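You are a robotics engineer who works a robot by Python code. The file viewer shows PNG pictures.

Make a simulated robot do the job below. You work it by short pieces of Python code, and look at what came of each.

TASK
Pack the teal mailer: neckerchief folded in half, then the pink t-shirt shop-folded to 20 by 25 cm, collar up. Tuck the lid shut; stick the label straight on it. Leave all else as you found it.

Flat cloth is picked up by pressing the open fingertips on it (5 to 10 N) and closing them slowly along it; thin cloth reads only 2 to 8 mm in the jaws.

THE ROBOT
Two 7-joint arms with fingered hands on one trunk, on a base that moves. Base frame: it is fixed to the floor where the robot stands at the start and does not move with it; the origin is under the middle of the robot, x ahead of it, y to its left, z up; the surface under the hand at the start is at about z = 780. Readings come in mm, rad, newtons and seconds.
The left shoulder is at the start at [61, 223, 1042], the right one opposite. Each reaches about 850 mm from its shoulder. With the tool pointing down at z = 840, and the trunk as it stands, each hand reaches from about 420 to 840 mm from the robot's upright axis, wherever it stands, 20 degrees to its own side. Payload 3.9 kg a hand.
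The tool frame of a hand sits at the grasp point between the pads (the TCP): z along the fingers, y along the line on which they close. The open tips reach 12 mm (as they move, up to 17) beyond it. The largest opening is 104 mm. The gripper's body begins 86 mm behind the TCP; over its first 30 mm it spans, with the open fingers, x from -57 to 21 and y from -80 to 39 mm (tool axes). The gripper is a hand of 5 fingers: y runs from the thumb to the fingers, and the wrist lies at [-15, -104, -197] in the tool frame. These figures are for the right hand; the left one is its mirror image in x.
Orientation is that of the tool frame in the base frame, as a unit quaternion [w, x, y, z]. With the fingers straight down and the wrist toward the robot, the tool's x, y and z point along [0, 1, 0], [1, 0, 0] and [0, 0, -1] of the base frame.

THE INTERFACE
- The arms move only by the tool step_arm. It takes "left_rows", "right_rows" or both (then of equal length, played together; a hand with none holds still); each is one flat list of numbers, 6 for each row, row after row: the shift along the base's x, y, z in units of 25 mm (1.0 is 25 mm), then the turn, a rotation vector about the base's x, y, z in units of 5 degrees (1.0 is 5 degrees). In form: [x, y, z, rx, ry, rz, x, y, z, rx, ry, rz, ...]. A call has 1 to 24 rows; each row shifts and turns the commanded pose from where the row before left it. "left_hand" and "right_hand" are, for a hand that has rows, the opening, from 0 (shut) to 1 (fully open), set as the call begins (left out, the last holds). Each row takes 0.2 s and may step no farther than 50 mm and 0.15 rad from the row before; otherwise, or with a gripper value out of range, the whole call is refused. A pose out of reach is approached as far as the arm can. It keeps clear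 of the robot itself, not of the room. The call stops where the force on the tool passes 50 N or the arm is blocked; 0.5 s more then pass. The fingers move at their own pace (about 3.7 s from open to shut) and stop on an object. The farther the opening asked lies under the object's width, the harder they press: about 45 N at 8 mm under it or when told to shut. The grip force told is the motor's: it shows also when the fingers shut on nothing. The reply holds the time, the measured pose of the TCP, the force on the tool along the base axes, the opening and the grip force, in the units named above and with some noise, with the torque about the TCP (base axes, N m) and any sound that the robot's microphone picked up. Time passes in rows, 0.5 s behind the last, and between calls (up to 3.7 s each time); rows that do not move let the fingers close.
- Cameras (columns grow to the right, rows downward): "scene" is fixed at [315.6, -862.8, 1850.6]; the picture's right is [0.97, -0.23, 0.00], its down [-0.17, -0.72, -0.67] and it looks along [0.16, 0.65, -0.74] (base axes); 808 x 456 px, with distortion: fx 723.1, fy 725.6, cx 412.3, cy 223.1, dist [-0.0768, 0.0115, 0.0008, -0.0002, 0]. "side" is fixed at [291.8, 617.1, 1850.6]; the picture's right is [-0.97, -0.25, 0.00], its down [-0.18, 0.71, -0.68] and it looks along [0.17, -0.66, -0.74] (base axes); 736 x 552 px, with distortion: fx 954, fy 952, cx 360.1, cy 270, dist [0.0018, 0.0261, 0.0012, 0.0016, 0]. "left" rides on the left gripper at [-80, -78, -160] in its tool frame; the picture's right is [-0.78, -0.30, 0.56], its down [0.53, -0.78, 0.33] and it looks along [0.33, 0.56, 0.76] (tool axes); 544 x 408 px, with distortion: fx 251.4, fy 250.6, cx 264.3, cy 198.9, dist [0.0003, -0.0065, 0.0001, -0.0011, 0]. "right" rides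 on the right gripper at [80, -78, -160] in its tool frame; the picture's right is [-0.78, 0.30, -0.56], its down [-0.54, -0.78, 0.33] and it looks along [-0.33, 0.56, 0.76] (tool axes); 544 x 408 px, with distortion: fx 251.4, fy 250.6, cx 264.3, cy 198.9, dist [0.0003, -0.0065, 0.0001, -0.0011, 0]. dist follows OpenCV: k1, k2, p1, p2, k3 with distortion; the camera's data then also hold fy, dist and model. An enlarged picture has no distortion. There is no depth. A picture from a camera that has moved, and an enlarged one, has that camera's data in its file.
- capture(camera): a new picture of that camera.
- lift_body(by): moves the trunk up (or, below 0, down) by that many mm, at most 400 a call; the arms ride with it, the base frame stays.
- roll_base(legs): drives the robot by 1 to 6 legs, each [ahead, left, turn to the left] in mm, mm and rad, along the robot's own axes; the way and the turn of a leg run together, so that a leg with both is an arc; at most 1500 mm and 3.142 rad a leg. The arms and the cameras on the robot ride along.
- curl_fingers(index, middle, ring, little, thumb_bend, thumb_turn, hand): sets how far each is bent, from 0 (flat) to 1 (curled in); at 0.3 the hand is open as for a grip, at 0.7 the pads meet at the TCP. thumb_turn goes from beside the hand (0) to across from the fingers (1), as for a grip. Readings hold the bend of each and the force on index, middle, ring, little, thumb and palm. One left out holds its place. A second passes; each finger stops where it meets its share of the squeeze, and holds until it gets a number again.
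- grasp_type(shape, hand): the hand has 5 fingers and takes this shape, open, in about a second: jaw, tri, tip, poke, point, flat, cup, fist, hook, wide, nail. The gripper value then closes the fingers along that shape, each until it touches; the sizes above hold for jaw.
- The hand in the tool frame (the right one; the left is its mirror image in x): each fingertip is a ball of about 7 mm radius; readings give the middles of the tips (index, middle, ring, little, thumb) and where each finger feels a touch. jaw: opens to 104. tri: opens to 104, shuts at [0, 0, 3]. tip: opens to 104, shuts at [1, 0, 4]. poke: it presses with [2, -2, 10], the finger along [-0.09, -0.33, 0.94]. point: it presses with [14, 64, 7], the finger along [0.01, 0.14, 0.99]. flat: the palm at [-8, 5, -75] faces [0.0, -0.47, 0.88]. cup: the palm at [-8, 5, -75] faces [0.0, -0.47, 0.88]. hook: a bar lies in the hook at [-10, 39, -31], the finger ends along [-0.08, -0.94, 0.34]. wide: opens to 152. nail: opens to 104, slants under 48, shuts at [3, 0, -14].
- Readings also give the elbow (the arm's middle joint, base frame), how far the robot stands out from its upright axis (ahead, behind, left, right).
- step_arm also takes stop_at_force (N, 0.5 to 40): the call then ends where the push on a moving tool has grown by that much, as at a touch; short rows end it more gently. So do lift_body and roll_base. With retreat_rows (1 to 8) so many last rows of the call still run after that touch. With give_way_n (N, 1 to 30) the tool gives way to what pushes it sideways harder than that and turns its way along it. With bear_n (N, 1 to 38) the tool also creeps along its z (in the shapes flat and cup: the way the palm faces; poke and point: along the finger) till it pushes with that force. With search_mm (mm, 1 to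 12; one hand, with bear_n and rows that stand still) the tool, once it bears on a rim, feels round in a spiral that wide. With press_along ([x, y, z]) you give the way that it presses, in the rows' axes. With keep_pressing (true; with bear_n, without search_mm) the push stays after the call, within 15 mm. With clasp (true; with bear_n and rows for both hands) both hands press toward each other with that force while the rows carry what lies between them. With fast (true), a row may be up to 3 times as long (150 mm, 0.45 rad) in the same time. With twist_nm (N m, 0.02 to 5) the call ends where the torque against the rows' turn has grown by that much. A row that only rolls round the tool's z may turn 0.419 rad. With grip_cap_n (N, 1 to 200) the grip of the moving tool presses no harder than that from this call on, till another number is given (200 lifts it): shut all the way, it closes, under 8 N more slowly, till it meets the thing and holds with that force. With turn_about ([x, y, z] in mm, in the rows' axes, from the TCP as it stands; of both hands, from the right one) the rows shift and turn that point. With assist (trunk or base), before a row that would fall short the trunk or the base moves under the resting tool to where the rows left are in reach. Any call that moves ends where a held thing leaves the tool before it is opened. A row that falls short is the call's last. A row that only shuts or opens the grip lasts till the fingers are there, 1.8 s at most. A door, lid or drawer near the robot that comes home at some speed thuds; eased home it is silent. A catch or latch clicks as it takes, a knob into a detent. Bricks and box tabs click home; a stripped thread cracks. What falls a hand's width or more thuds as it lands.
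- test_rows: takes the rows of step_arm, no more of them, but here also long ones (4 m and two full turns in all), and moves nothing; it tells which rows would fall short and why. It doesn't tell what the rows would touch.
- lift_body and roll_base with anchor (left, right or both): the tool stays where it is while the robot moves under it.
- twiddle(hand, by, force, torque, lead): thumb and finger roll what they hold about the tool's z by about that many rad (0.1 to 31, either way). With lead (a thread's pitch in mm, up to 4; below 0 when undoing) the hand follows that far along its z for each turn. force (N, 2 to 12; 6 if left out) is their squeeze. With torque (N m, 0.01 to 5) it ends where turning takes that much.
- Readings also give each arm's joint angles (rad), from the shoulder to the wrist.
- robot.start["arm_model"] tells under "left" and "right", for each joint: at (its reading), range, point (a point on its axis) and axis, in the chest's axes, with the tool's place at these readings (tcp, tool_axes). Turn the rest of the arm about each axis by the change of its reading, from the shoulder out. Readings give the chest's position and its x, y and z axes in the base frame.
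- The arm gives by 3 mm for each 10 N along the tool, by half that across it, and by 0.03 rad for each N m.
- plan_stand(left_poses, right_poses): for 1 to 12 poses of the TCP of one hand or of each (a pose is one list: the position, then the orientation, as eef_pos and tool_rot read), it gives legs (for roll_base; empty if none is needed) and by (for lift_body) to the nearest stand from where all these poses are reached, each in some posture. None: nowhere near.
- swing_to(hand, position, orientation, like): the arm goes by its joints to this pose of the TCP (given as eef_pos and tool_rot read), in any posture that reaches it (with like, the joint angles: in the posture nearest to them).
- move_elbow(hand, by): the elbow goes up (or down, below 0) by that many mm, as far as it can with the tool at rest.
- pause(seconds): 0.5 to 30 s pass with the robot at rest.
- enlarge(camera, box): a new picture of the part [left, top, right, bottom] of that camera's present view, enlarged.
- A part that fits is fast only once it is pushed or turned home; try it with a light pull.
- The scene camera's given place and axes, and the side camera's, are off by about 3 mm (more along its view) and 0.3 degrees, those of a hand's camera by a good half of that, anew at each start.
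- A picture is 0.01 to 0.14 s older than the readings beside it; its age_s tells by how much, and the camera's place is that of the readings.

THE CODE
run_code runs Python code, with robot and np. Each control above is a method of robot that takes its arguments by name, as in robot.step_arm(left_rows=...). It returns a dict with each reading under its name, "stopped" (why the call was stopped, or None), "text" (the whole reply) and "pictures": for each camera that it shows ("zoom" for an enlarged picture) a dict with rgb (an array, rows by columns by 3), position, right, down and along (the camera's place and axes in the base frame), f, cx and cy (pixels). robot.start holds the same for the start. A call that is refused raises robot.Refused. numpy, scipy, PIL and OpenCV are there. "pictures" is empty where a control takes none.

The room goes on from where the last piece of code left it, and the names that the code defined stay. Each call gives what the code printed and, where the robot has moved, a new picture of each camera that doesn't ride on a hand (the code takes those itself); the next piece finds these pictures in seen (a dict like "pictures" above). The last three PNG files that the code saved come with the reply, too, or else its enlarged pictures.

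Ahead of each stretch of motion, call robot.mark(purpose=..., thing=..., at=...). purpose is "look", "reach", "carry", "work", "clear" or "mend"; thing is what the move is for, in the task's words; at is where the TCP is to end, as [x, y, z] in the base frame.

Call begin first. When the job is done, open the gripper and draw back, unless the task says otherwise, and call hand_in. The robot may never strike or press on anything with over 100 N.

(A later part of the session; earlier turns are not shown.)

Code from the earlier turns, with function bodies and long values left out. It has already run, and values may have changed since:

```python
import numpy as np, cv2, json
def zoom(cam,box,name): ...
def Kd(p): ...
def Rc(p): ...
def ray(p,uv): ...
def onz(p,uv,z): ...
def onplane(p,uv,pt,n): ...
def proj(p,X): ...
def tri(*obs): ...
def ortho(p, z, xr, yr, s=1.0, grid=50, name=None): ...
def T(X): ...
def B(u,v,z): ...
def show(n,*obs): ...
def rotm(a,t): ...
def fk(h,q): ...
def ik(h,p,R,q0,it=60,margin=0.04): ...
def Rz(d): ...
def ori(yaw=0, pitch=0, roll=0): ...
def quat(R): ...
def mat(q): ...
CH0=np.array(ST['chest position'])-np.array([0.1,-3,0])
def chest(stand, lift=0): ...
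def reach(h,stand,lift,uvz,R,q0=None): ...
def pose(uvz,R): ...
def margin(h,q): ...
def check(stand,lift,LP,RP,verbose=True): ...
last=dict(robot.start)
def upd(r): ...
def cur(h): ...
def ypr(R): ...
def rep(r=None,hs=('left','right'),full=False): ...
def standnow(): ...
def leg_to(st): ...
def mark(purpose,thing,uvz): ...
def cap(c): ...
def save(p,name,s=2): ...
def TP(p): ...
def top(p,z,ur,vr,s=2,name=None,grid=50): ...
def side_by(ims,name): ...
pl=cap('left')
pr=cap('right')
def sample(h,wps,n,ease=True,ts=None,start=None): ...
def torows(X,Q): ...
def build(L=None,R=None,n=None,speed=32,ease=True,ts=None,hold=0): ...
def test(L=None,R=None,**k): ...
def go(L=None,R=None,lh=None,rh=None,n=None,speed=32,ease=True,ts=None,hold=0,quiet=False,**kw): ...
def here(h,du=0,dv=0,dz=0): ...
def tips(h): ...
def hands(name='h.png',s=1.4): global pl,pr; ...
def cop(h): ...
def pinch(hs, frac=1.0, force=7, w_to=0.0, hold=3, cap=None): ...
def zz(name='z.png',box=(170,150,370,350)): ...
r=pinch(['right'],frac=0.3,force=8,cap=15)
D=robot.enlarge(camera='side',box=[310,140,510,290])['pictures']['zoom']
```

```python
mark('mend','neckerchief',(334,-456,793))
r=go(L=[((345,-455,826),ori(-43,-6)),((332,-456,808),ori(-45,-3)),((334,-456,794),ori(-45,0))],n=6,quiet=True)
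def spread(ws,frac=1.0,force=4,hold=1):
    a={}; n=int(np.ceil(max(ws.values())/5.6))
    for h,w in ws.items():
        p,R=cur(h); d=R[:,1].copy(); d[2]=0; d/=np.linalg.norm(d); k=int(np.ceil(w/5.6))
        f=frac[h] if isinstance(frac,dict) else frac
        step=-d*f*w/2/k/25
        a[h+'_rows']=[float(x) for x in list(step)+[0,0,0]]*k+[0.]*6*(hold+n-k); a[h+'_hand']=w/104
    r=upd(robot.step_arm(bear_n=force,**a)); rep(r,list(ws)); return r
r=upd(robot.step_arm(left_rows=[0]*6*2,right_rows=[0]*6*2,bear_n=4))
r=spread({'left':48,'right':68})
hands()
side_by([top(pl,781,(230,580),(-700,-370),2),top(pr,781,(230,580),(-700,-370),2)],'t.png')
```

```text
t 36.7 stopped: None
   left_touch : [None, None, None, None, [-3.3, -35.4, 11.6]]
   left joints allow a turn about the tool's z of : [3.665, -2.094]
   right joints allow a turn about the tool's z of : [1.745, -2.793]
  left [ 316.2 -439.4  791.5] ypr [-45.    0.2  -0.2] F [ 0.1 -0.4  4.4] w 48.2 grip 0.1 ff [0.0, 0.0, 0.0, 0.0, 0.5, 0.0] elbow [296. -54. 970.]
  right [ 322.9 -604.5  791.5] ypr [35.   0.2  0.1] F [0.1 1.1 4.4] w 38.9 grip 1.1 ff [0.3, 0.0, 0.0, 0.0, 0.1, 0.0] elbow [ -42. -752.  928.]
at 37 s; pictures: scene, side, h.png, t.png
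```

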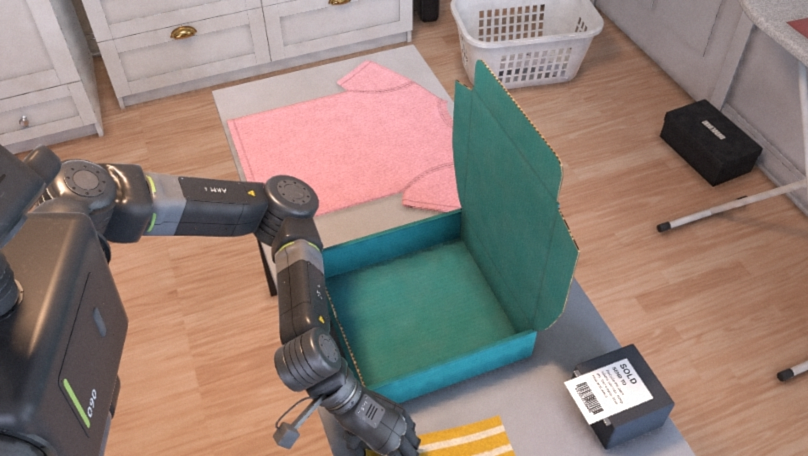

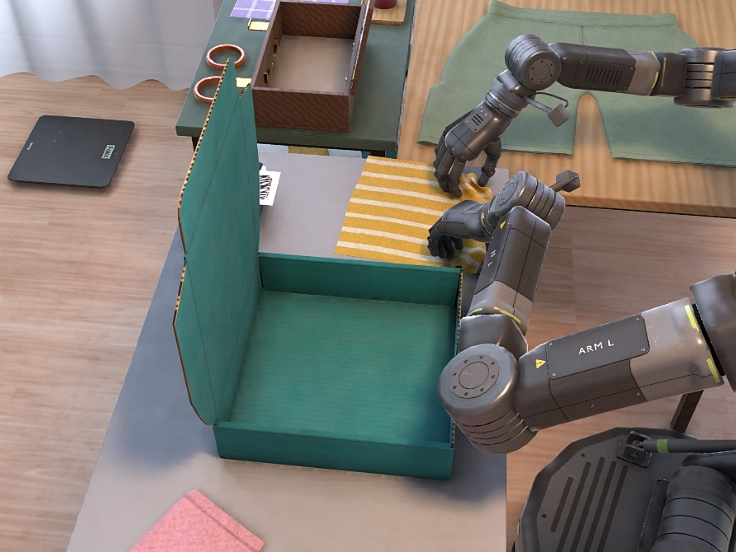

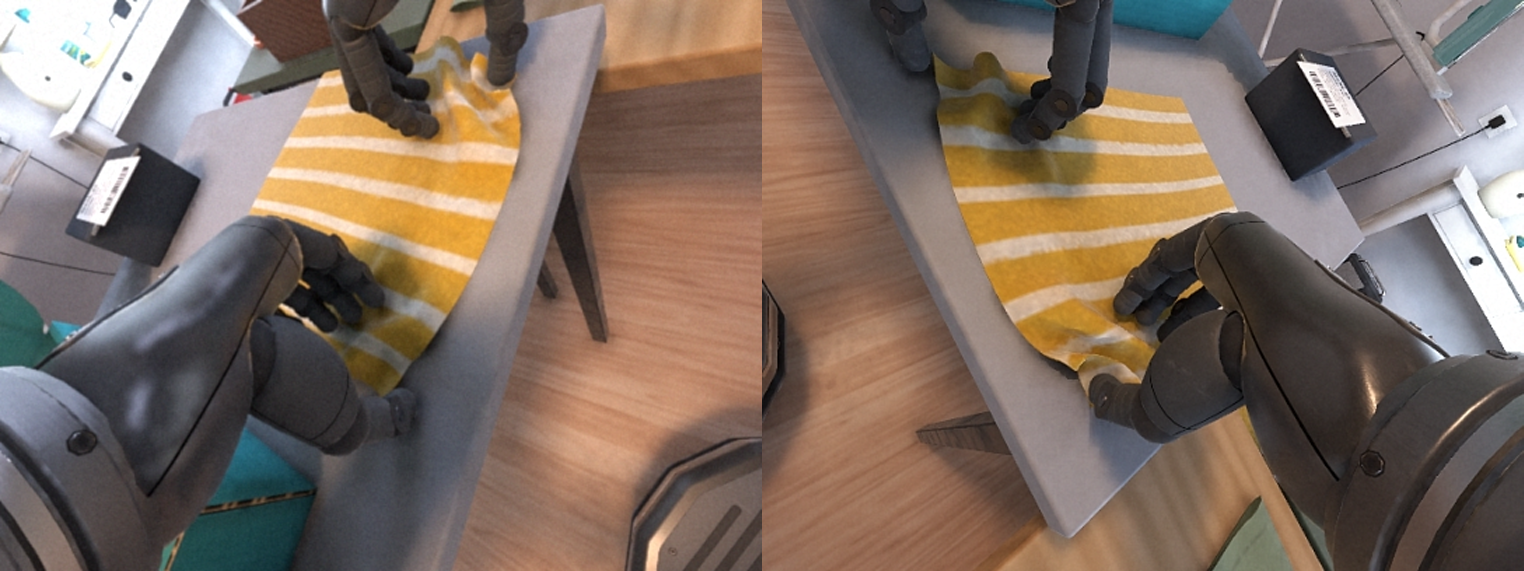

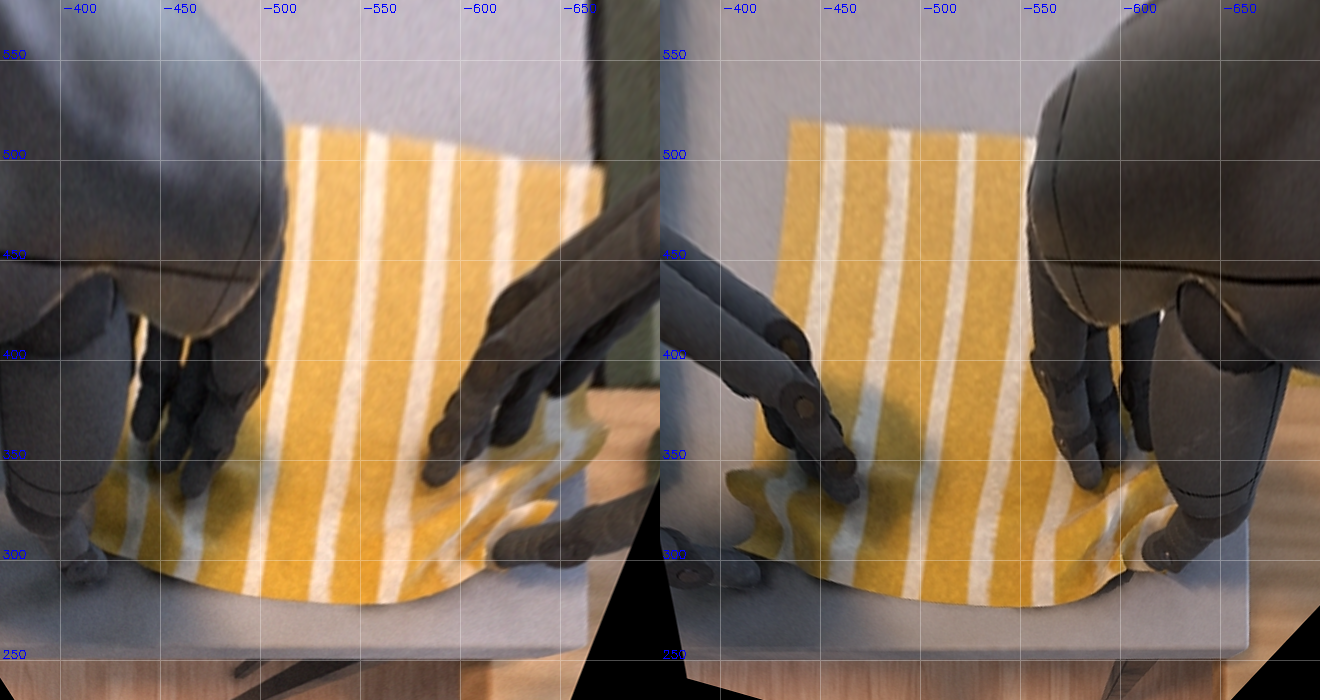

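```python
def chestnow(): return np.array(last['chest position']),np.array(last['chest axes']).T
CH80=np.array([-5.8,1.6,1131.0]); CA80=np.array([[0.9969,0.0001,-0.0786],[0.0,1.0,0.0012],[0.0786,-0.0012,0.9969]]).T
def chest(stand,lift=80):
    f=lift/80; Rb=Rz(7.8+stand[2]); pit=np.radians(10.4+(4.5-10.4)*f)
    return B(stand[0],stand[1],0)+Rb@(CH0+(CH80-CH0)*f), Rb@rotm([0,1,0],pit)
st=standnow(); print(st,last['chest position'],chest(st)[0])
print('left near, right far')
check(st,80,[((303,-528,792),ori(-96)),((303,-528,1010),ori(-96)),((368,-270,1010),ori(-90)),((368,-147,795),ori(-90))],[((476,-549,792),ori(84)),((476,-549,1010),ori(84)),((542,-270,1010),ori(90)),((542,-147,795),ori(90))])
print('left far, right near')
check(st,80,[((476,-549,792),ori(-96)),((476,-549,1010),ori(-96)),((542,-270,1010),ori(-90)),((542,-147,795),ori(-90))],[((303,-528,792),ori(84)),((303,-528,1010),ori(84)),((368,-270,1010),ori(90)),((368,-147,795),ori(90))])
t=test([((310,-470,830),ori(-65)),((303,-528,800),ori(-96))],[((400,-590,840),ori(55)),((476,-549,800),ori(84))])
t=test([((400,-470,840),ori(-65)),((476,-549,800),ori(-96))],[((315,-580,830),ori(55)),((303,-528,800),ori(84))])
```

```text
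(np.float64(-93.1), np.float64(-289.0), np.float64(-18.2)) [-57.2, -294.8, 1131.8] [ -58.43270741 -296.34052029 1131.        ]
left near, right far
left (303, -528, 792) err 0.1 0.0 [ 0.96  0.15 -1.07  1.5   1.02 -1.2  -0.29] elbow [ 263. -136.  928.] wrist [ 329. -426.  989.]
left (303, -528, 1010) err 0.0 0.0 [ 1.34  0.08 -0.9   1.57  1.25 -1.54 -0.08] elbow [ 312. -173. 1040.] wrist [ 329. -426. 1207.]
left (368, -270, 1010) err 0.0 0.0 [ 1.1   0.72 -0.54  1.93  1.55 -1.67 -0.26] elbow [ 286.   44. 1011.] wrist [ 383. -166. 1207.]
left (368, -147, 795) err 0.0 0.0 [ 0.37  1.05 -0.39  1.89  1.54 -1.22 -0.84] elbow [159. 160. 969.] wrist [383. -43. 992.]
right (476, -549, 792) err 10.0 0.9 [ 1.36 -0.01 -0.84  0.21  1.44 -1.47 -1.7 ] elbow [ 176. -592. 1048.] wrist [ 468. -651.  991.]
right (476, -549, 1010) err 1.5 0.2 [ 1.73 -0.04 -0.8   0.13  1.47 -1.75 -1.53] elbow [ 185. -584. 1169.] wrist [ 478. -654. 1207.]
right (542, -270, 1010) err 49.4 7.0 [ 1.78 -0.36 -1.57  0.28  2.25 -1.33 -1.26] elbow [ 193. -473. 1166.] wrist [ 484. -394. 1199.]
right (542, -147, 795) err 91.2 12.4 [ 1.33 -0.36 -1.37  0.55  1.7  -0.94 -1.13] elbow [ 182. -470. 1038.] wrist [ 442. -320. 1000.]
left far, right near
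left (476, -549, 792) err 0.2 0.0 [ 1.3  -0.18 -0.87  0.34  1.32 -1.12 -1.08] elbow [ 274. -251. 1032.] wrist [ 502. -447.  989.]
left (476, -549, 1010) err 0.3 0.0 [ 1.59 -0.12 -0.82  0.55  1.33 -1.43 -0.78] elbow [ 298. -238. 1124.] wrist [ 502. -447. 1207.]
left (542, -270, 1010) err 0.0 0.0 [ 1.38  0.51 -0.64  1.08  1.44 -1.69 -0.81] elbow [ 326.  -31. 1065.] wrist [ 557. -166. 1207.]
left (542, -147, 795) err 0.0 0.0 [ 0.94  0.7  -0.56  1.04  1.48 -1.45 -1.23] elbow [267.  44. 973.] wrist [557. -43. 992.]
right (303, -528, 792) err 0.0 0.0 [ 0.86  0.54 -0.8   1.56  1.46 -1.49 -1.07] elbow [  23. -723.  934.] wrist [ 307. -634.  989.]
right (303, -528, 1010) err 0.0 0.0 [ 1.23  0.49 -0.66  1.62  1.69 -1.81 -0.73] elbow [  86. -732. 1025.] wrist [ 307. -634. 1207.]
right (368, -270, 1010) err 0.1 0.0 [ 1.42 -0.11 -0.93  1.23  1.5  -1.58 -0.64] elbow [ 187. -558. 1066.] wrist [ 383. -374. 1207.]
right (368, -147, 795) err 0.2 0.0 [ 1.2  -0.36 -1.35  0.85  1.48 -1.1  -0.84] elbow [ 169. -466. 1004.] wrist [ 383. -252.  992.]
rows 10 | right hand would fall short: row 10 (row 10: the arm is stretched; short by 7.0 mm and 0.035 rad; the last pose is in reach with the trunk moved by -100.0 mm; with assist the robot looks for a place from which the rows are in reach)
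left fingertips at the last pose, as now bent (base frame): [[368.0, -513.0, 796.0], [385.0, -512.0, 795.0], [401.0, -513.0, 799.0], [417.0, -513.0, 811.0], [372.0, -450.0, 796.0]]
right fingertips at the last pose, as now bent (base frame): [[539.0, -455.0, 795.0], [556.0, -453.0, 795.0], [572.0, -458.0, 799.0], [587.0, -456.0, 811.0], [547.0, -506.0, 797.0]]
rows 11 | every row is in reach
left fingertips at the last pose, as now bent (base frame): [[542.0, -510.0, 796.0], [559.0, -510.0, 795.0], [575.0, -510.0, 799.0], [591.0, -511.0, 811.0], [546.0, -447.0, 796.0]]
right fingertips at the last pose, as now bent (base frame): [[365.0, -458.0, 795.0], [382.0, -455.0, 795.0], [398.0, -461.0, 799.0], [413.0, -458.0, 811.0], [372.0, -509.0, 797.0]]
at 37 s; pictures: scene, side
```

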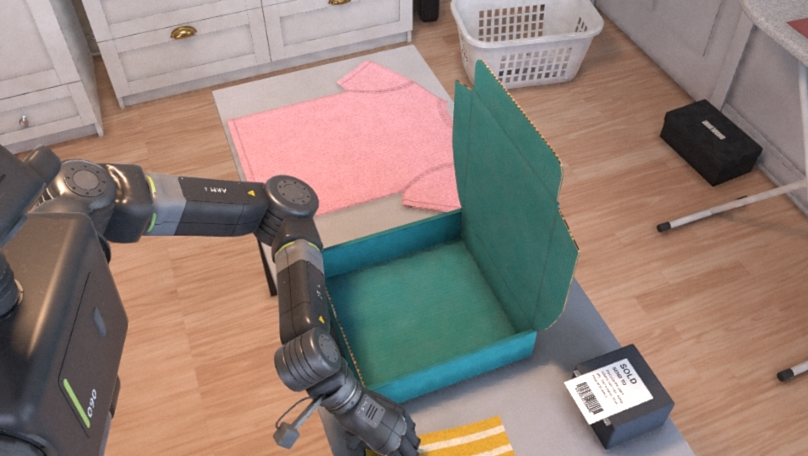

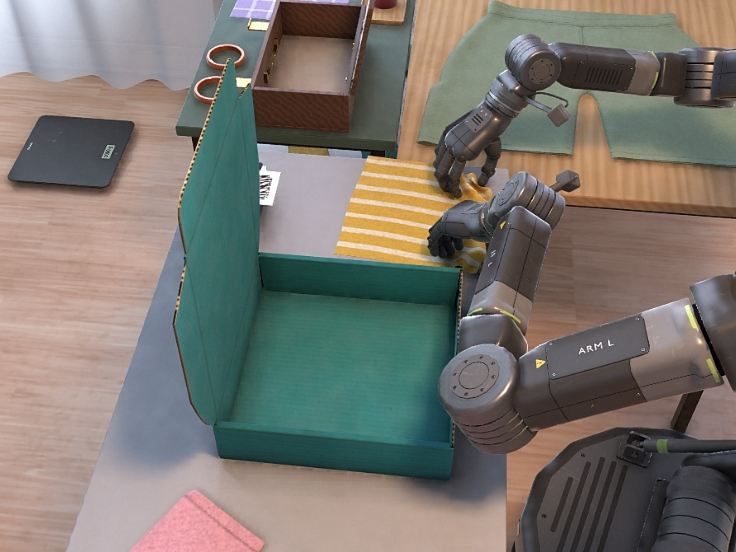

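```python
mark('reach','neckerchief',(302,-526,792))
Lw=[((322,-441,822),ori(-48)),((410,-480,838),ori(-72)),((468,-541,820),ori(-94)),((476,-548.6,803),ori(-97,-0.3))]
Rw=[((321,-602,822),ori(38)),((312,-575,832),ori(58)),((303,-533,820),ori(80)),((302,-526.2,803),ori(83,-0.3))]
r=go(Lw,Rw,lh=0.39,rh=0.39,ts=[1,2.6,4.2,5],n=12,grip_cap_n=15)
hands()
side_by([top(pl,781,(230,580),(-700,-370),2),top(pr,781,(230,580),(-700,-370),2)],'t.png')
print(tips('left'),tips('right'))
```

```text
t 40.8 stopped: None
   left joints allow a turn about the tool's z of : [0.0, -2.094]
   right joints allow a turn about the tool's z of : [2.269, -2.269]
  left [ 477.4 -548.5  801.8] ypr [-97.   -0.7  -0.2] F [-0.  -0.1  0.2] w 40.3 grip 0.0 ff [0.1, 0.0, 0.1, 0.1, 0.1, 0.1] elbow [ 287. -241. 1048.]
  right [ 301.9 -527.3  801.8] ypr [82.7 -0.5  0.2] F [-0.1  0.2  0.2] w 38.9 grip 0.1 ff [0.0, 0.1, 0.0, 0.0, 0.0, 0.1] elbow [  24. -726.  936.]
[[ 468.7 -574.5  797.5]
 [ 484.8 -576.4  797.3]
 [ 500.5 -579.5  800.8]
 [ 516.9 -583.7  813. ]
 [ 481.3 -520.4  798.5]] [[ 299.9 -499.4  797.7]
 [ 316.5 -502.1  798.5]
 [ 332.6 -502.9  801.7]
 [ 348.6 -502.7  813.3]
 [ 298.9 -554.8  799. ]]
at 41 s; pictures: scene, side, h.png, t.png
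```

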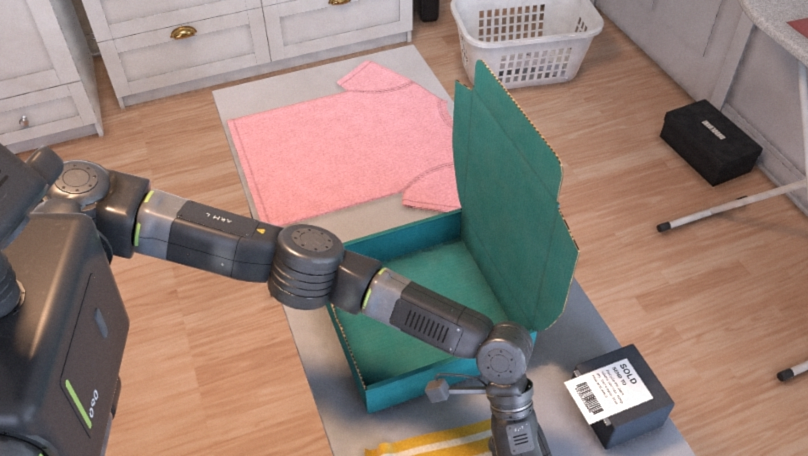

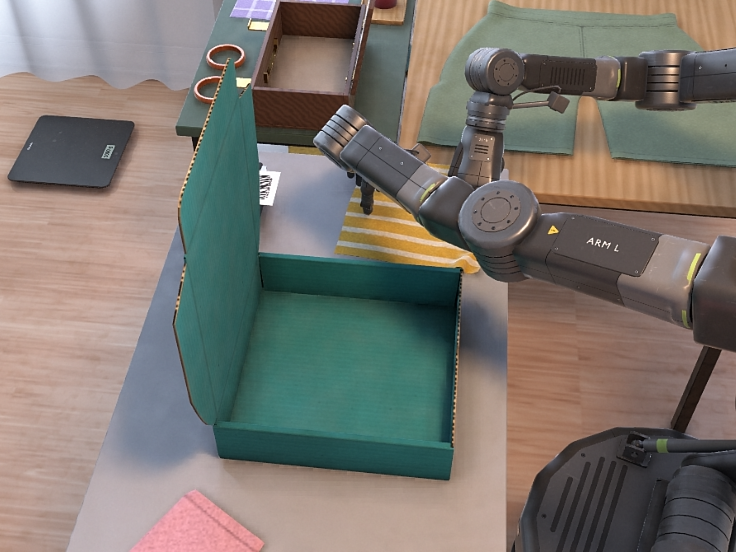

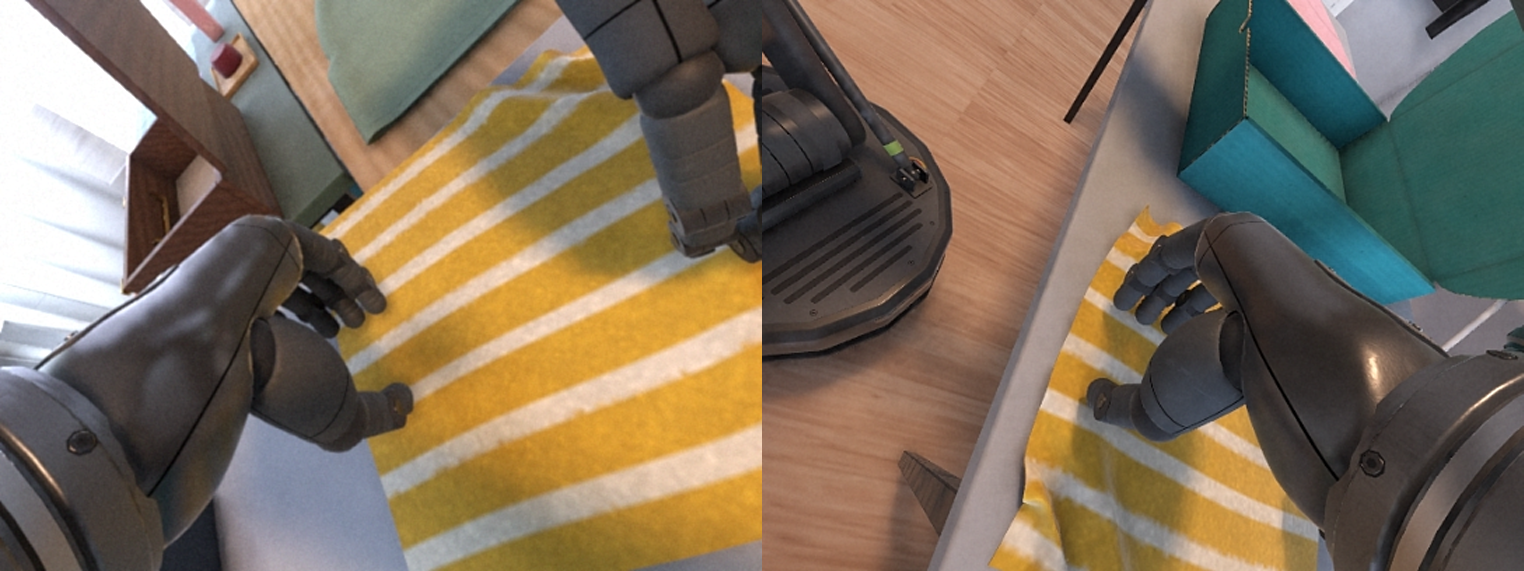

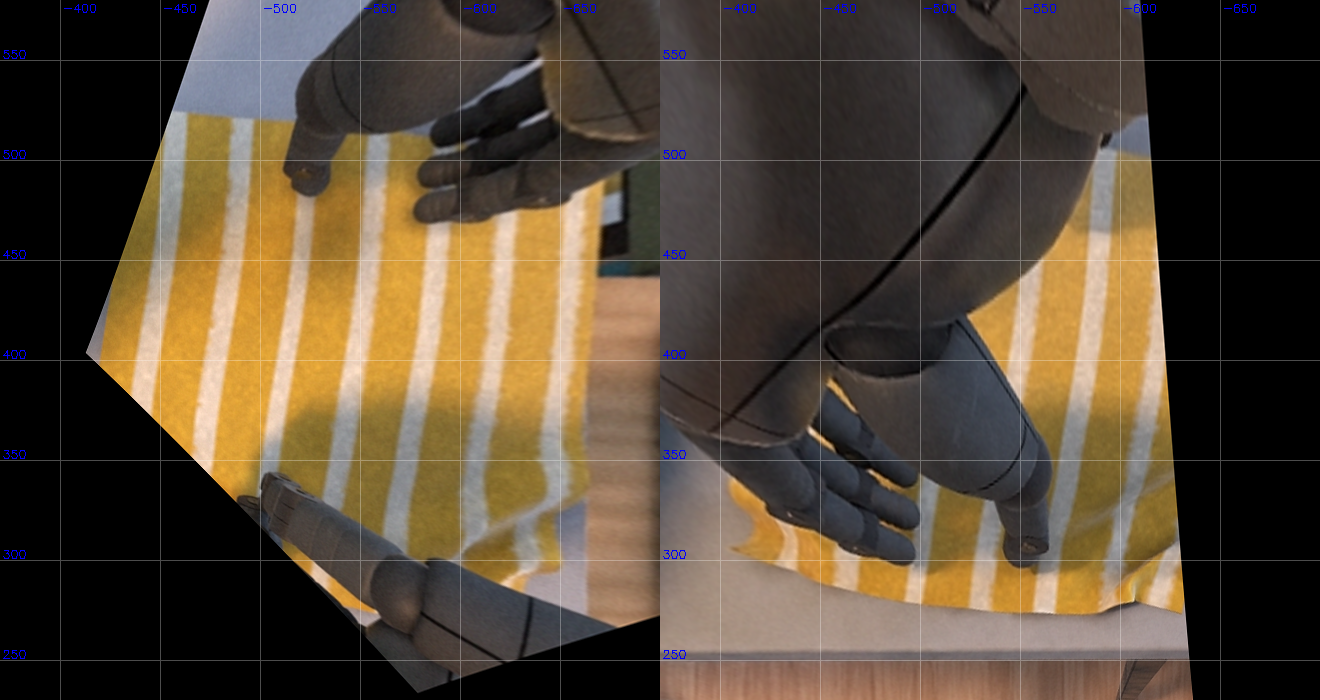

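```python
def press(tg,force=8,n=2,hold=3):
    r=go(tg.get('left'),tg.get('right'),n=n,hold=hold,ease=False,bear_n=force)
    for h in tg: cop(h)
    return r
r=go([((476,-551,794.5),ori(-97.5,-0.4))],[((301,-528.5,794.5),ori(82.5,-0.4))],n=2,ease=False,quiet=True)
r=upd(robot.step_arm(left_rows=[0]*6*3,right_rows=[0]*6*3,bear_n=8)); rep(r); cop('left');cop('right')
mark('work','neckerchief',(301,-528.5,792))
r=pinch(['left','right'],frac=0,force=8,cap=15); print(last['left_fingertips'],last['right_fingertips'])
hands(); zz(box=(190,170,370,305));
```

```text
t 43.1 stopped: None
   left_mean force : [0.8, 0.23, 4.66]
   left_touch : [[-9.1, 28.0, 11.4], None, None, None, [-3.1, -32.1, 12.1]]
   right_mean force : [-0.64, -0.3, 6.04]
   right_touch : [[10.2, 27.5, 11.8], None, None, None, None]
   left joints allow a turn about the tool's z of : [0.0, -1.92]
   right joints allow a turn about the tool's z of : [2.618, -2.269]
  left [ 475.2 -551.6  791.5] ypr [-97.5   0.1   0.2] F [1.2 0.2 8. ] w 41.8 grip 0.1 ff [0.9, 0.0, 0.1, 0.0, 2.5, 0.1] elbow [ 280. -251. 1045.]
  right [ 301.2 -526.9  791.3] ypr [82.7 -0.3 -0.3] F [-1.5 -0.1  9.4] w 41.8 grip 0.0 ff [2.2, 0.1, 0.0, 0.1, 0.0, 0.0] elbow [  20. -725.  932.]
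left tool F [ 1.2 -0.4 -8. ] tool T [-0.06 -0.03 -0.  ] centre of pressure x,y [-5.5  8. ]
right tool F [ 1.4 -0.3 -9.4] tool T [-0.14   0.009 -0.029] centre of pressure x,y [-0.8 15.3]
t 47.3 stopped: None
   left_mean force : [-1.33, 1.3, 7.74]
   left_touch : [None, None, None, None, [-2.2, -12.9, 13.2]]
   right_mean force : [-0.55, -0.53, 7.76]
   right_touch : [None, None, None, None, [1.2, -12.2, 13.3]]
   left joints allow a turn about the tool's z of : [0.0, -1.92]
   right joints allow a turn about the tool's z of : [2.618, -2.269]
  left [ 475.  -551.5  792.4] ypr [-97.5  -0.2   0.2] F [-0.9  1.8  6.5] w 0.0 grip 15.2 ff [0.0, 0.0, 0.0, 0.0, 3.2, 0.1] elbow [ 279. -253. 1046.]
  right [ 301.8 -527.8  792.1] ypr [82.7 -0.3 -0.5] F [-0.9  0.   8.3] w 0.0 grip 14.3 ff [0.0, 0.0, 0.1, 0.0, 5.2, 0.0] elbow [  20. -725.  932.]
[[-9.4, 0.9, 3.8], [11.3, 0.5, 2.7], [28.2, -0.2, -1.4], [43.4, 2.4, -11.8], [1.3, -8.0, 4.4]] [[4.2, 3.6, 3.8], [-10.9, 1.2, 3.9], [-27.3, -0.4, 0.3], [-43.8, 0.9, -11.6], [-1.2, -8.0, 3.5]]
at 47 s; pictures: scene, side, h.png, z.png
```

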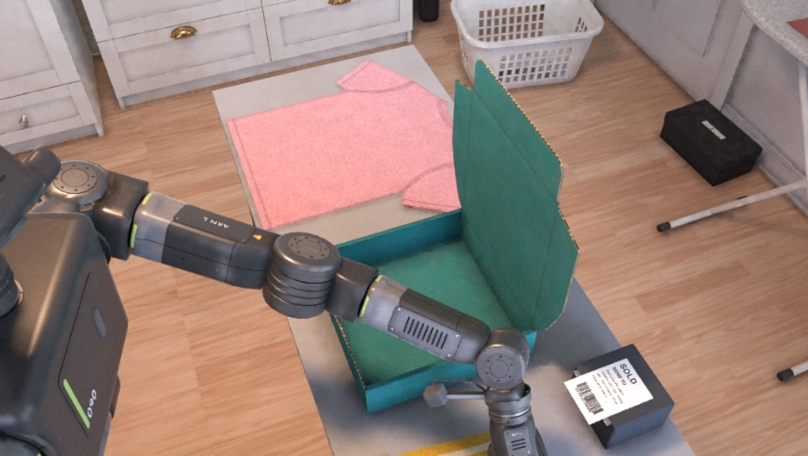

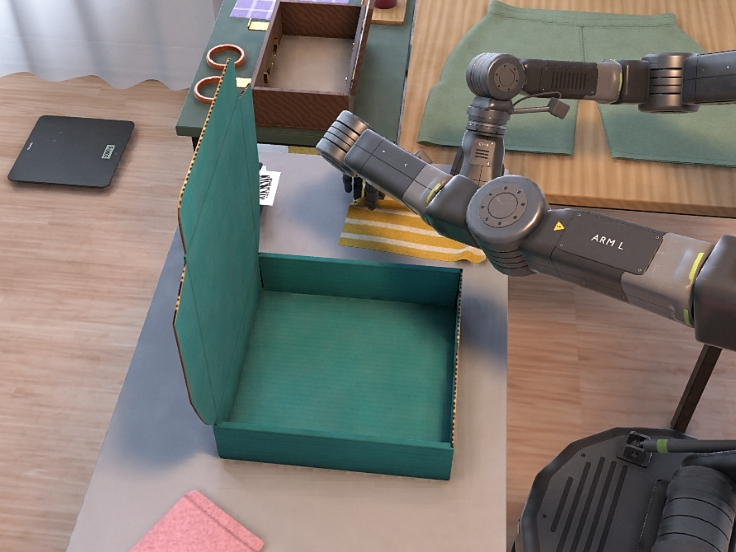

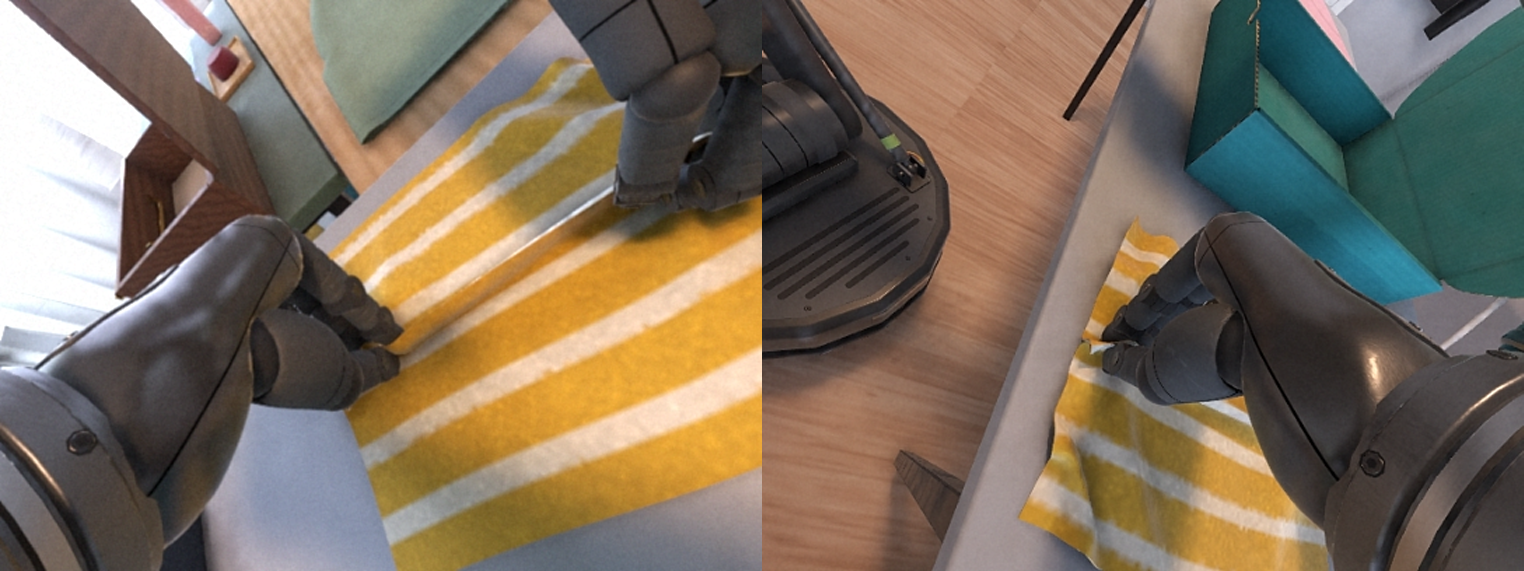

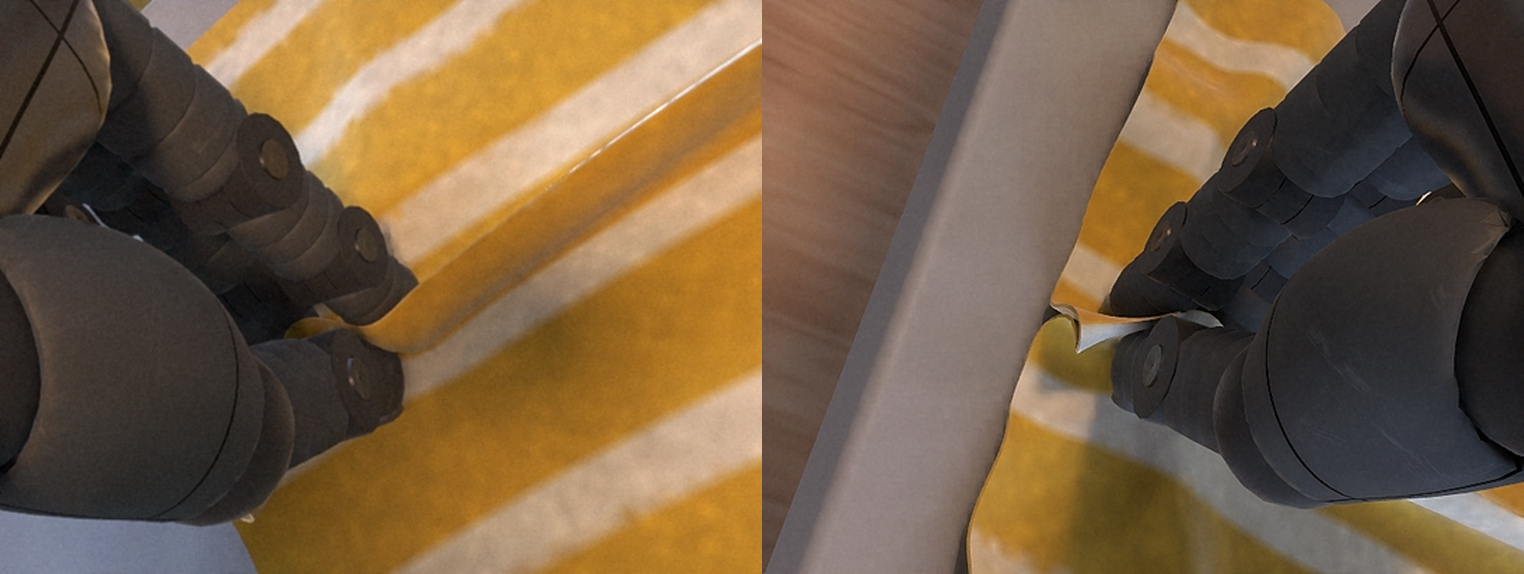

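```python
mark('carry','neckerchief',(370,-150,797))
def pair(c,ang,s,z,yl,yr,pl_=0,pr_=0):
    d=np.array([np.cos(np.radians(ang)),np.sin(np.radians(ang))])*s/2
    return ((c[0]+d[0],c[1]+d[1],z),ori(yl,pl_)),((c[0]-d[0],c[1]-d[1],z),ori(yr,pr_))
W=[pair((389,-539),-7.8,174.5,850,-97,83),pair((393,-533),-7,174.5,920,-96,84),pair((410,-480),-4,174.5,995,-92,86)]
Lw=[w[0] for w in W];Rw=[w[1] for w in W]
test(Lw,Rw)
r=go(Lw,Rw,n=12); print(last['left_fingertips'],last['right_fingertips'])
hands(); zoom('scene',[300,250,600,456],'a1.png');
```

```text
rows 8 | every row is in reach
left fingertips at the last pose, as now bent (base frame): [[550.0, -416.0, 987.0], [569.0, -413.0, 988.0], [586.0, -411.0, 991.0], [602.0, -412.0, 1003.0], [559.0, -406.0, 987.0]]
right fingertips at the last pose, as now bent (base frame): [[379.0, -423.0, 986.0], [394.0, -424.0, 986.0], [411.0, -424.0, 990.0], [426.0, -422.0, 1002.0], [386.0, -434.0, 986.0]]
t 50.8 stopped: None
   left joints allow a turn about the tool's z of : [0.349, -2.443]
   right joints allow a turn about the tool's z of : [4.014, -2.269]
  left [ 496.8 -486.2  991.3] ypr [-92.   -0.2   0.2] F [-1.1  0.2 -0.2] w 0.0 grip 15.3 ff [0.0, 0.0, 0.0, 0.0, 0.1, 0.0] elbow [ 333. -142. 1141.]
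  right [ 322.5 -474.7  990.5] ypr [86.1 -0.1  0.1] F [ 1.   0.4 -0.2] w 0.0 grip 15.3 ff [0.0, 0.0, 0.0, 0.1, 0.1, 0.0] elbow [ 112. -703. 1018.]
[[-8.8, 1.7, 3.7], [11.2, -1.2, 3.2], [28.2, -0.2, -1.4], [43.4, 2.4, -11.8], [1.3, -8.0, 4.4]] [[4.2, 3.6, 3.8], [-10.9, 1.2, 3.9], [-27.3, -0.4, 0.3], [-43.8, 0.9, -11.6], [-1.2, -8.0, 3.5]]
a1.png (455, 808, 3) 1582.0 319.9 -58.9
at 51 s; pictures: scene, side, h.png, a1.png
```

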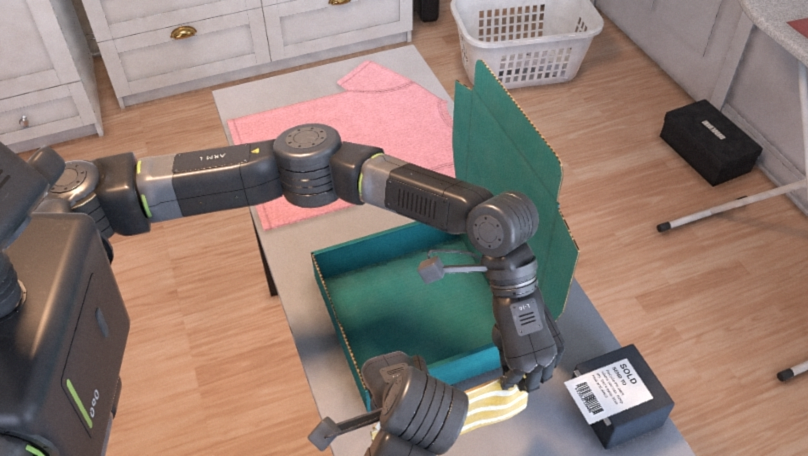

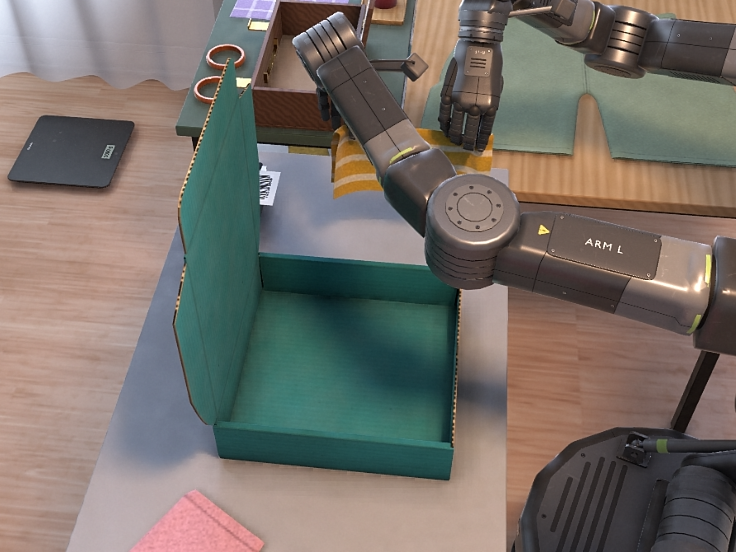

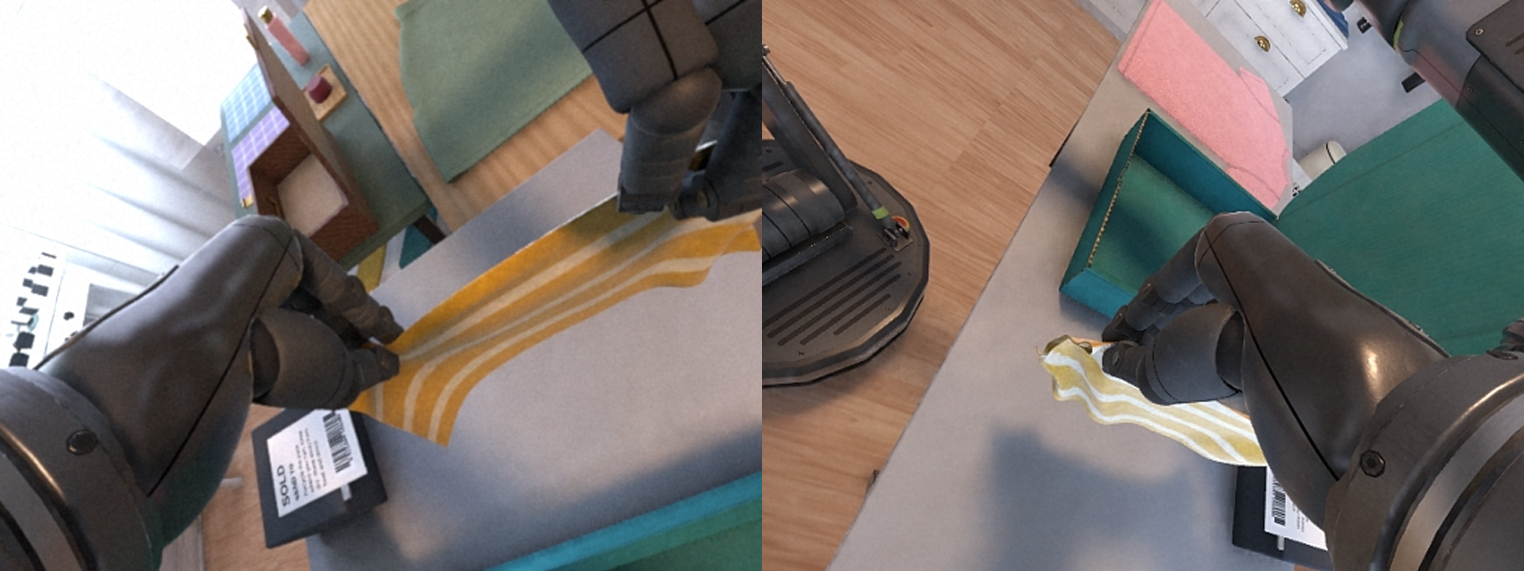

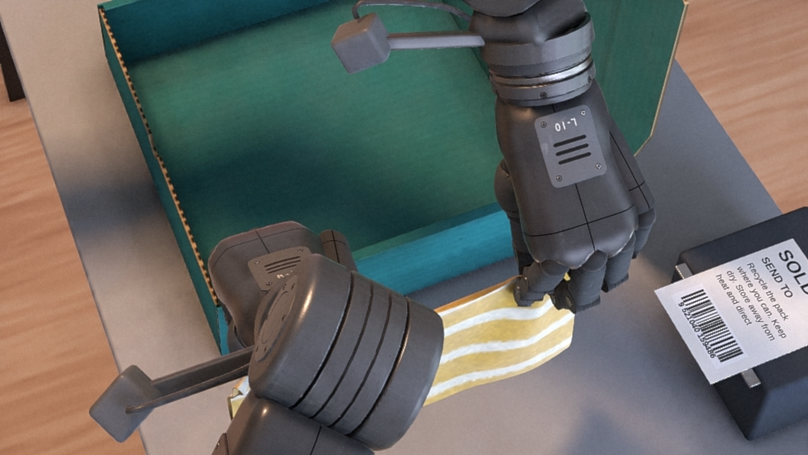

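```python
s=173.5
W=[pair((440,-400),-1.5,s,992,-89,88),pair((455,-325),0,s,975,-87,90),pair((455,-300),0,s,905,-87,90),pair((455,-255),0,s,868,-87,90,2,-3),pair((455,-200),0,s,828,-87,90,6,-9),pair((455,-153),0,s,799,-87,90,10,-15)]
Lw=[w[0] for w in W];Rw=[w[1] for w in W]
test(Lw,Rw)
r=go(Lw,Rw,n=22); print(last['left_fingertips'],last['right_fingertips'])
hands(); zoom('scene',[300,200,600,420],'a1.png'); zoom('side',[200,240,480,480],'a2.png');
```

```text
rows 16 | right hand would fall short: row 15, 16 (row 15: joint 2 at its end (1 is at the shoulder); short by 6.0 mm and 0.017 rad; no clear posture reaches the last pose from here; it does with the base 100.0 mm ahead and 0.0 to the left; it does with the tool turned by [0.262, 0.035, 0.0] rad about the base axes; with assist the robot looks for a place from which the rows are in reach)
left fingertips at the last pose, as now bent (base frame): [[549.0, -82.0, 795.0], [569.0, -76.0, 795.0], [585.0, -72.0, 799.0], [600.0, -69.0, 811.0], [557.0, -70.0, 794.0]]
right fingertips at the last pose, as now bent (base frame): [[381.0, -100.0, 794.0], [396.0, -100.0, 795.0], [413.0, -98.0, 799.0], [427.0, -91.0, 810.0], [388.0, -110.0, 797.0]]
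t 56.5 stopped: None
   right hand out of reach, approached as far as the arm can : row 21 (row 21: joint 2 at its end (1 is at the shoulder); short by 9.0 mm and 0.017 rad)
   left joints allow a turn about the tool's z of : [0.698, -0.698]
   right joints allow a turn about the tool's z of : [1.222, 0.0]
  left [ 542.  -159.7  802.9] ypr [-87.1   9.5  -0.4] F [-1.8 -0.4  0.1] w 0.0 grip 14.8 ff [0.0, 0.0, 0.1, 0.1, 0.0, 0.0] elbow [ 272.   88. 1033.]
  right [ 367.5 -167.3  806.9] ypr [ 90.3 -13.1   0.1] F [ 1.5  0.2 -0.1] w 0.0 grip 14.7 ff [0.1, 0.0, 0.0, 0.0, 0.0, 0.0] elbow [ 188. -459. 1053.]
[[-8.8, 1.7, 3.7], [11.2, -1.2, 3.2], [28.2, -0.2, -1.4], [43.4, 2.4, -11.8], [1.3, -8.0, 4.4]] [[4.2, 3.6, 3.8], [-10.9, 1.8, 4.5], [-27.9, -0.4, 1.7], [-43.8, 0.9, -11.6], [-1.2, -8.0, 3.5]]
a1.png (455, 808, 3) 1487.0 325.1 47.6
a2.png (550, 736, 3) 2184.2 414.1 68.9
at 57 s; pictures: scene, side, h.png, a1.png, a2.png
```

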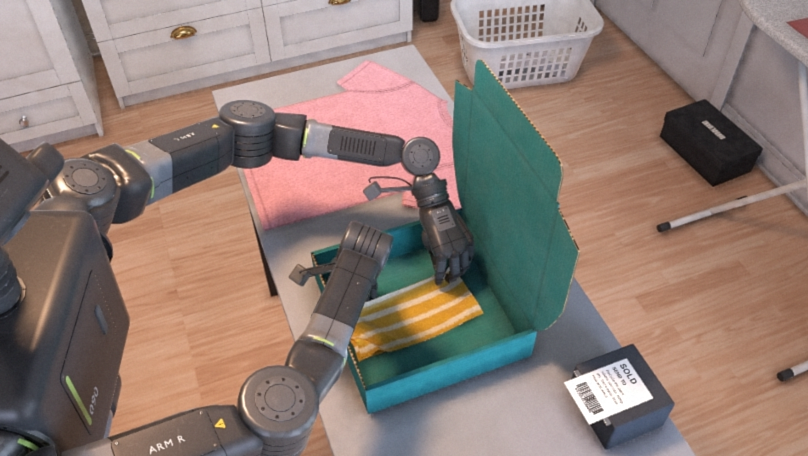

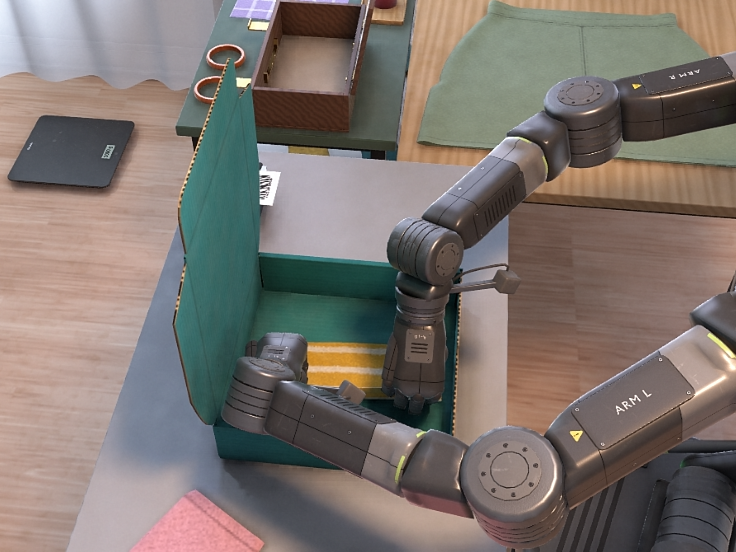

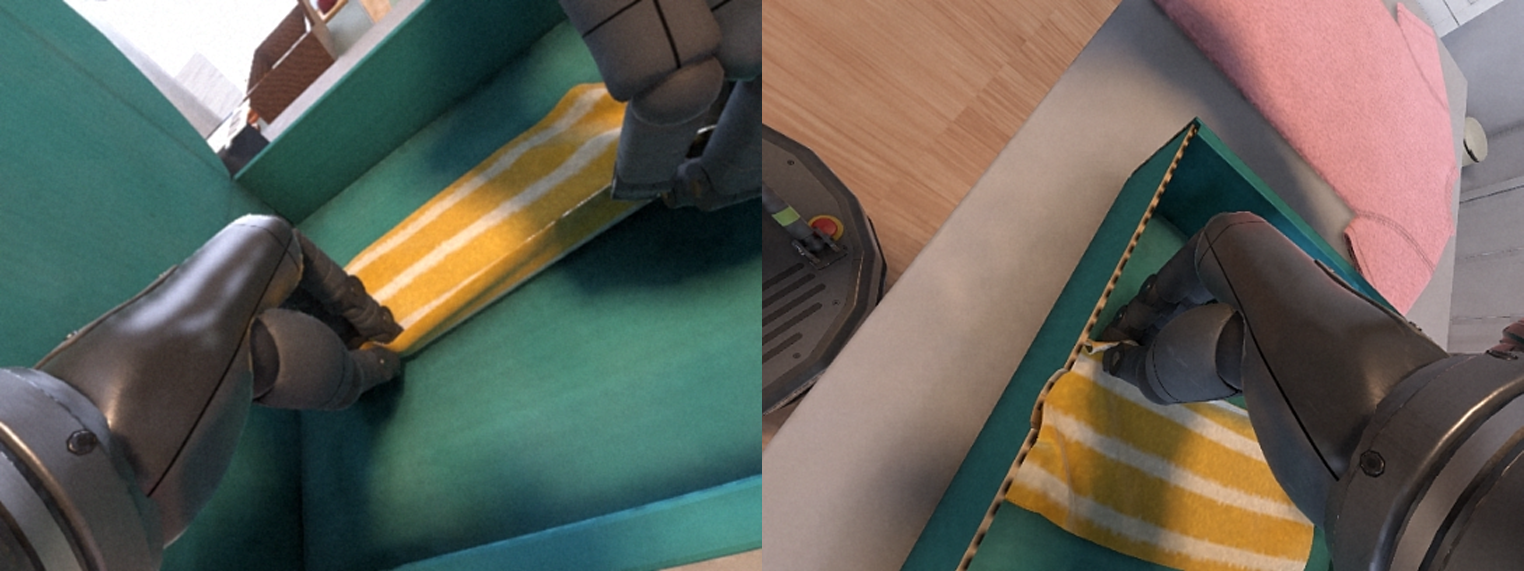

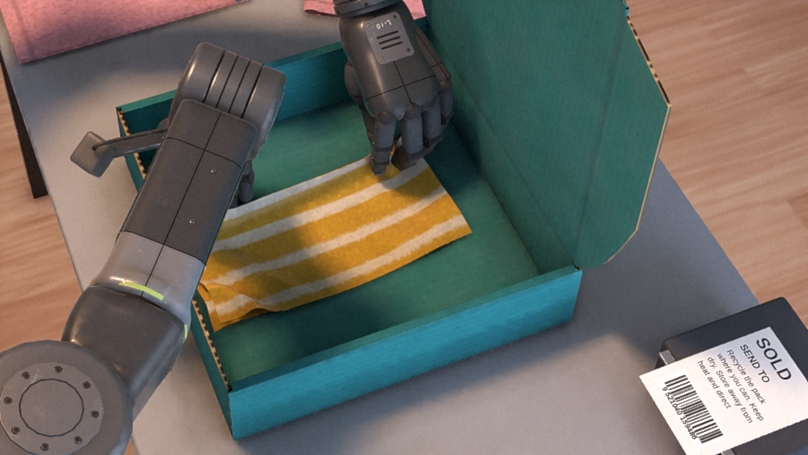

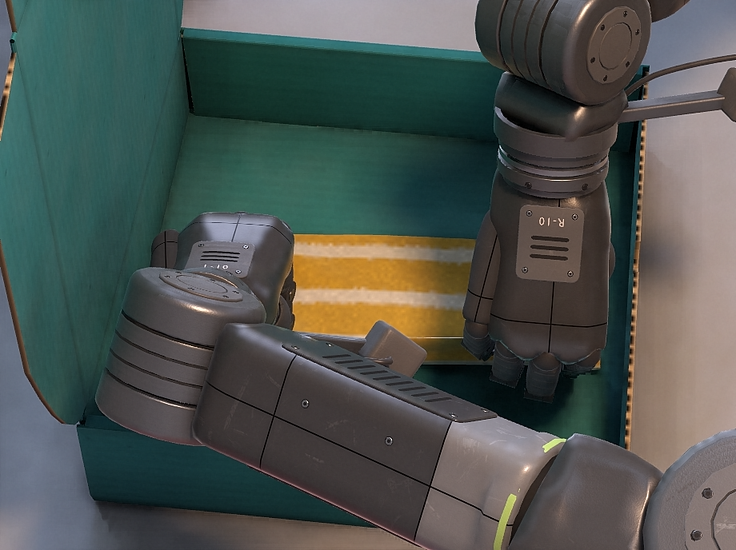

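```python
def ok(r): return r['text'].startswith('every row is in reach')
mark('clear','neckerchief',(365,-170,900))
r=go([((541,-157,801),ori(-87,9))],[((368,-164,803),ori(90,-9))],lh=0.25,rh=0.25,n=5,ease=False,quiet=True)
Lw=[((539,-150,830),ori(-85,5)),((520,-140,905),ori(-72,0))]; Rw=[((369,-160,832),ori(88,-3)),((365,-185,905),ori(72,0))]
if ok(test(Lw,Rw)): r=go(Lw,Rw,n=6)
hands(); a1=zoom('scene',[300,200,600,420],'a1.png'); 
side_by([top(a1,785,(320,640),(-360,-50),1.6),top(pl,785,(320,640),(-360,-50),1.6),top(pr,785,(320,640),(-360,-50),1.6)],'t.png')
```

```text
rows 4 | every row is in reach
left fingertips at the last pose, as now bent (base frame): [[537.0, -89.0, 900.0], [553.0, -82.0, 900.0], [568.0, -74.0, 904.0], [583.0, -70.0, 916.0], [525.0, -49.0, 902.0]]
right fingertips at the last pose, as now bent (base frame): [[385.0, -113.0, 901.0], [402.0, -116.0, 901.0], [418.0, -119.0, 904.0], [434.0, -119.0, 917.0], [383.0, -155.0, 903.0]]
t 59.7 stopped: None
   left joints allow a turn about the tool's z of : [2.094, -3.665]
   right joints allow a turn about the tool's z of : [1.571, -0.873]
  left [ 520.6 -140.   904.5] ypr [-71.9  -0.4  -0. ] F [0.  0.1 0.2] w 27.4 grip 0.1 ff [0.1, 0.0, 0.0, 0.0, 0.0, 0.1] elbow [ 253.  135. 1093.]
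  right [ 364.6 -185.3  904.6] ypr [71.8  0.1 -0.1] F [-0.2  0.   0.3] w 28.4 grip 0.1 ff [0.0, 0.0, 0.0, 0.0, 0.0, 0.1] elbow [ 195. -556. 1098.]
a1.png (455, 808, 3) 1487.0 325.1 47.6
at 60 s; pictures: scene, side, h.png, a1.png, t.png
```

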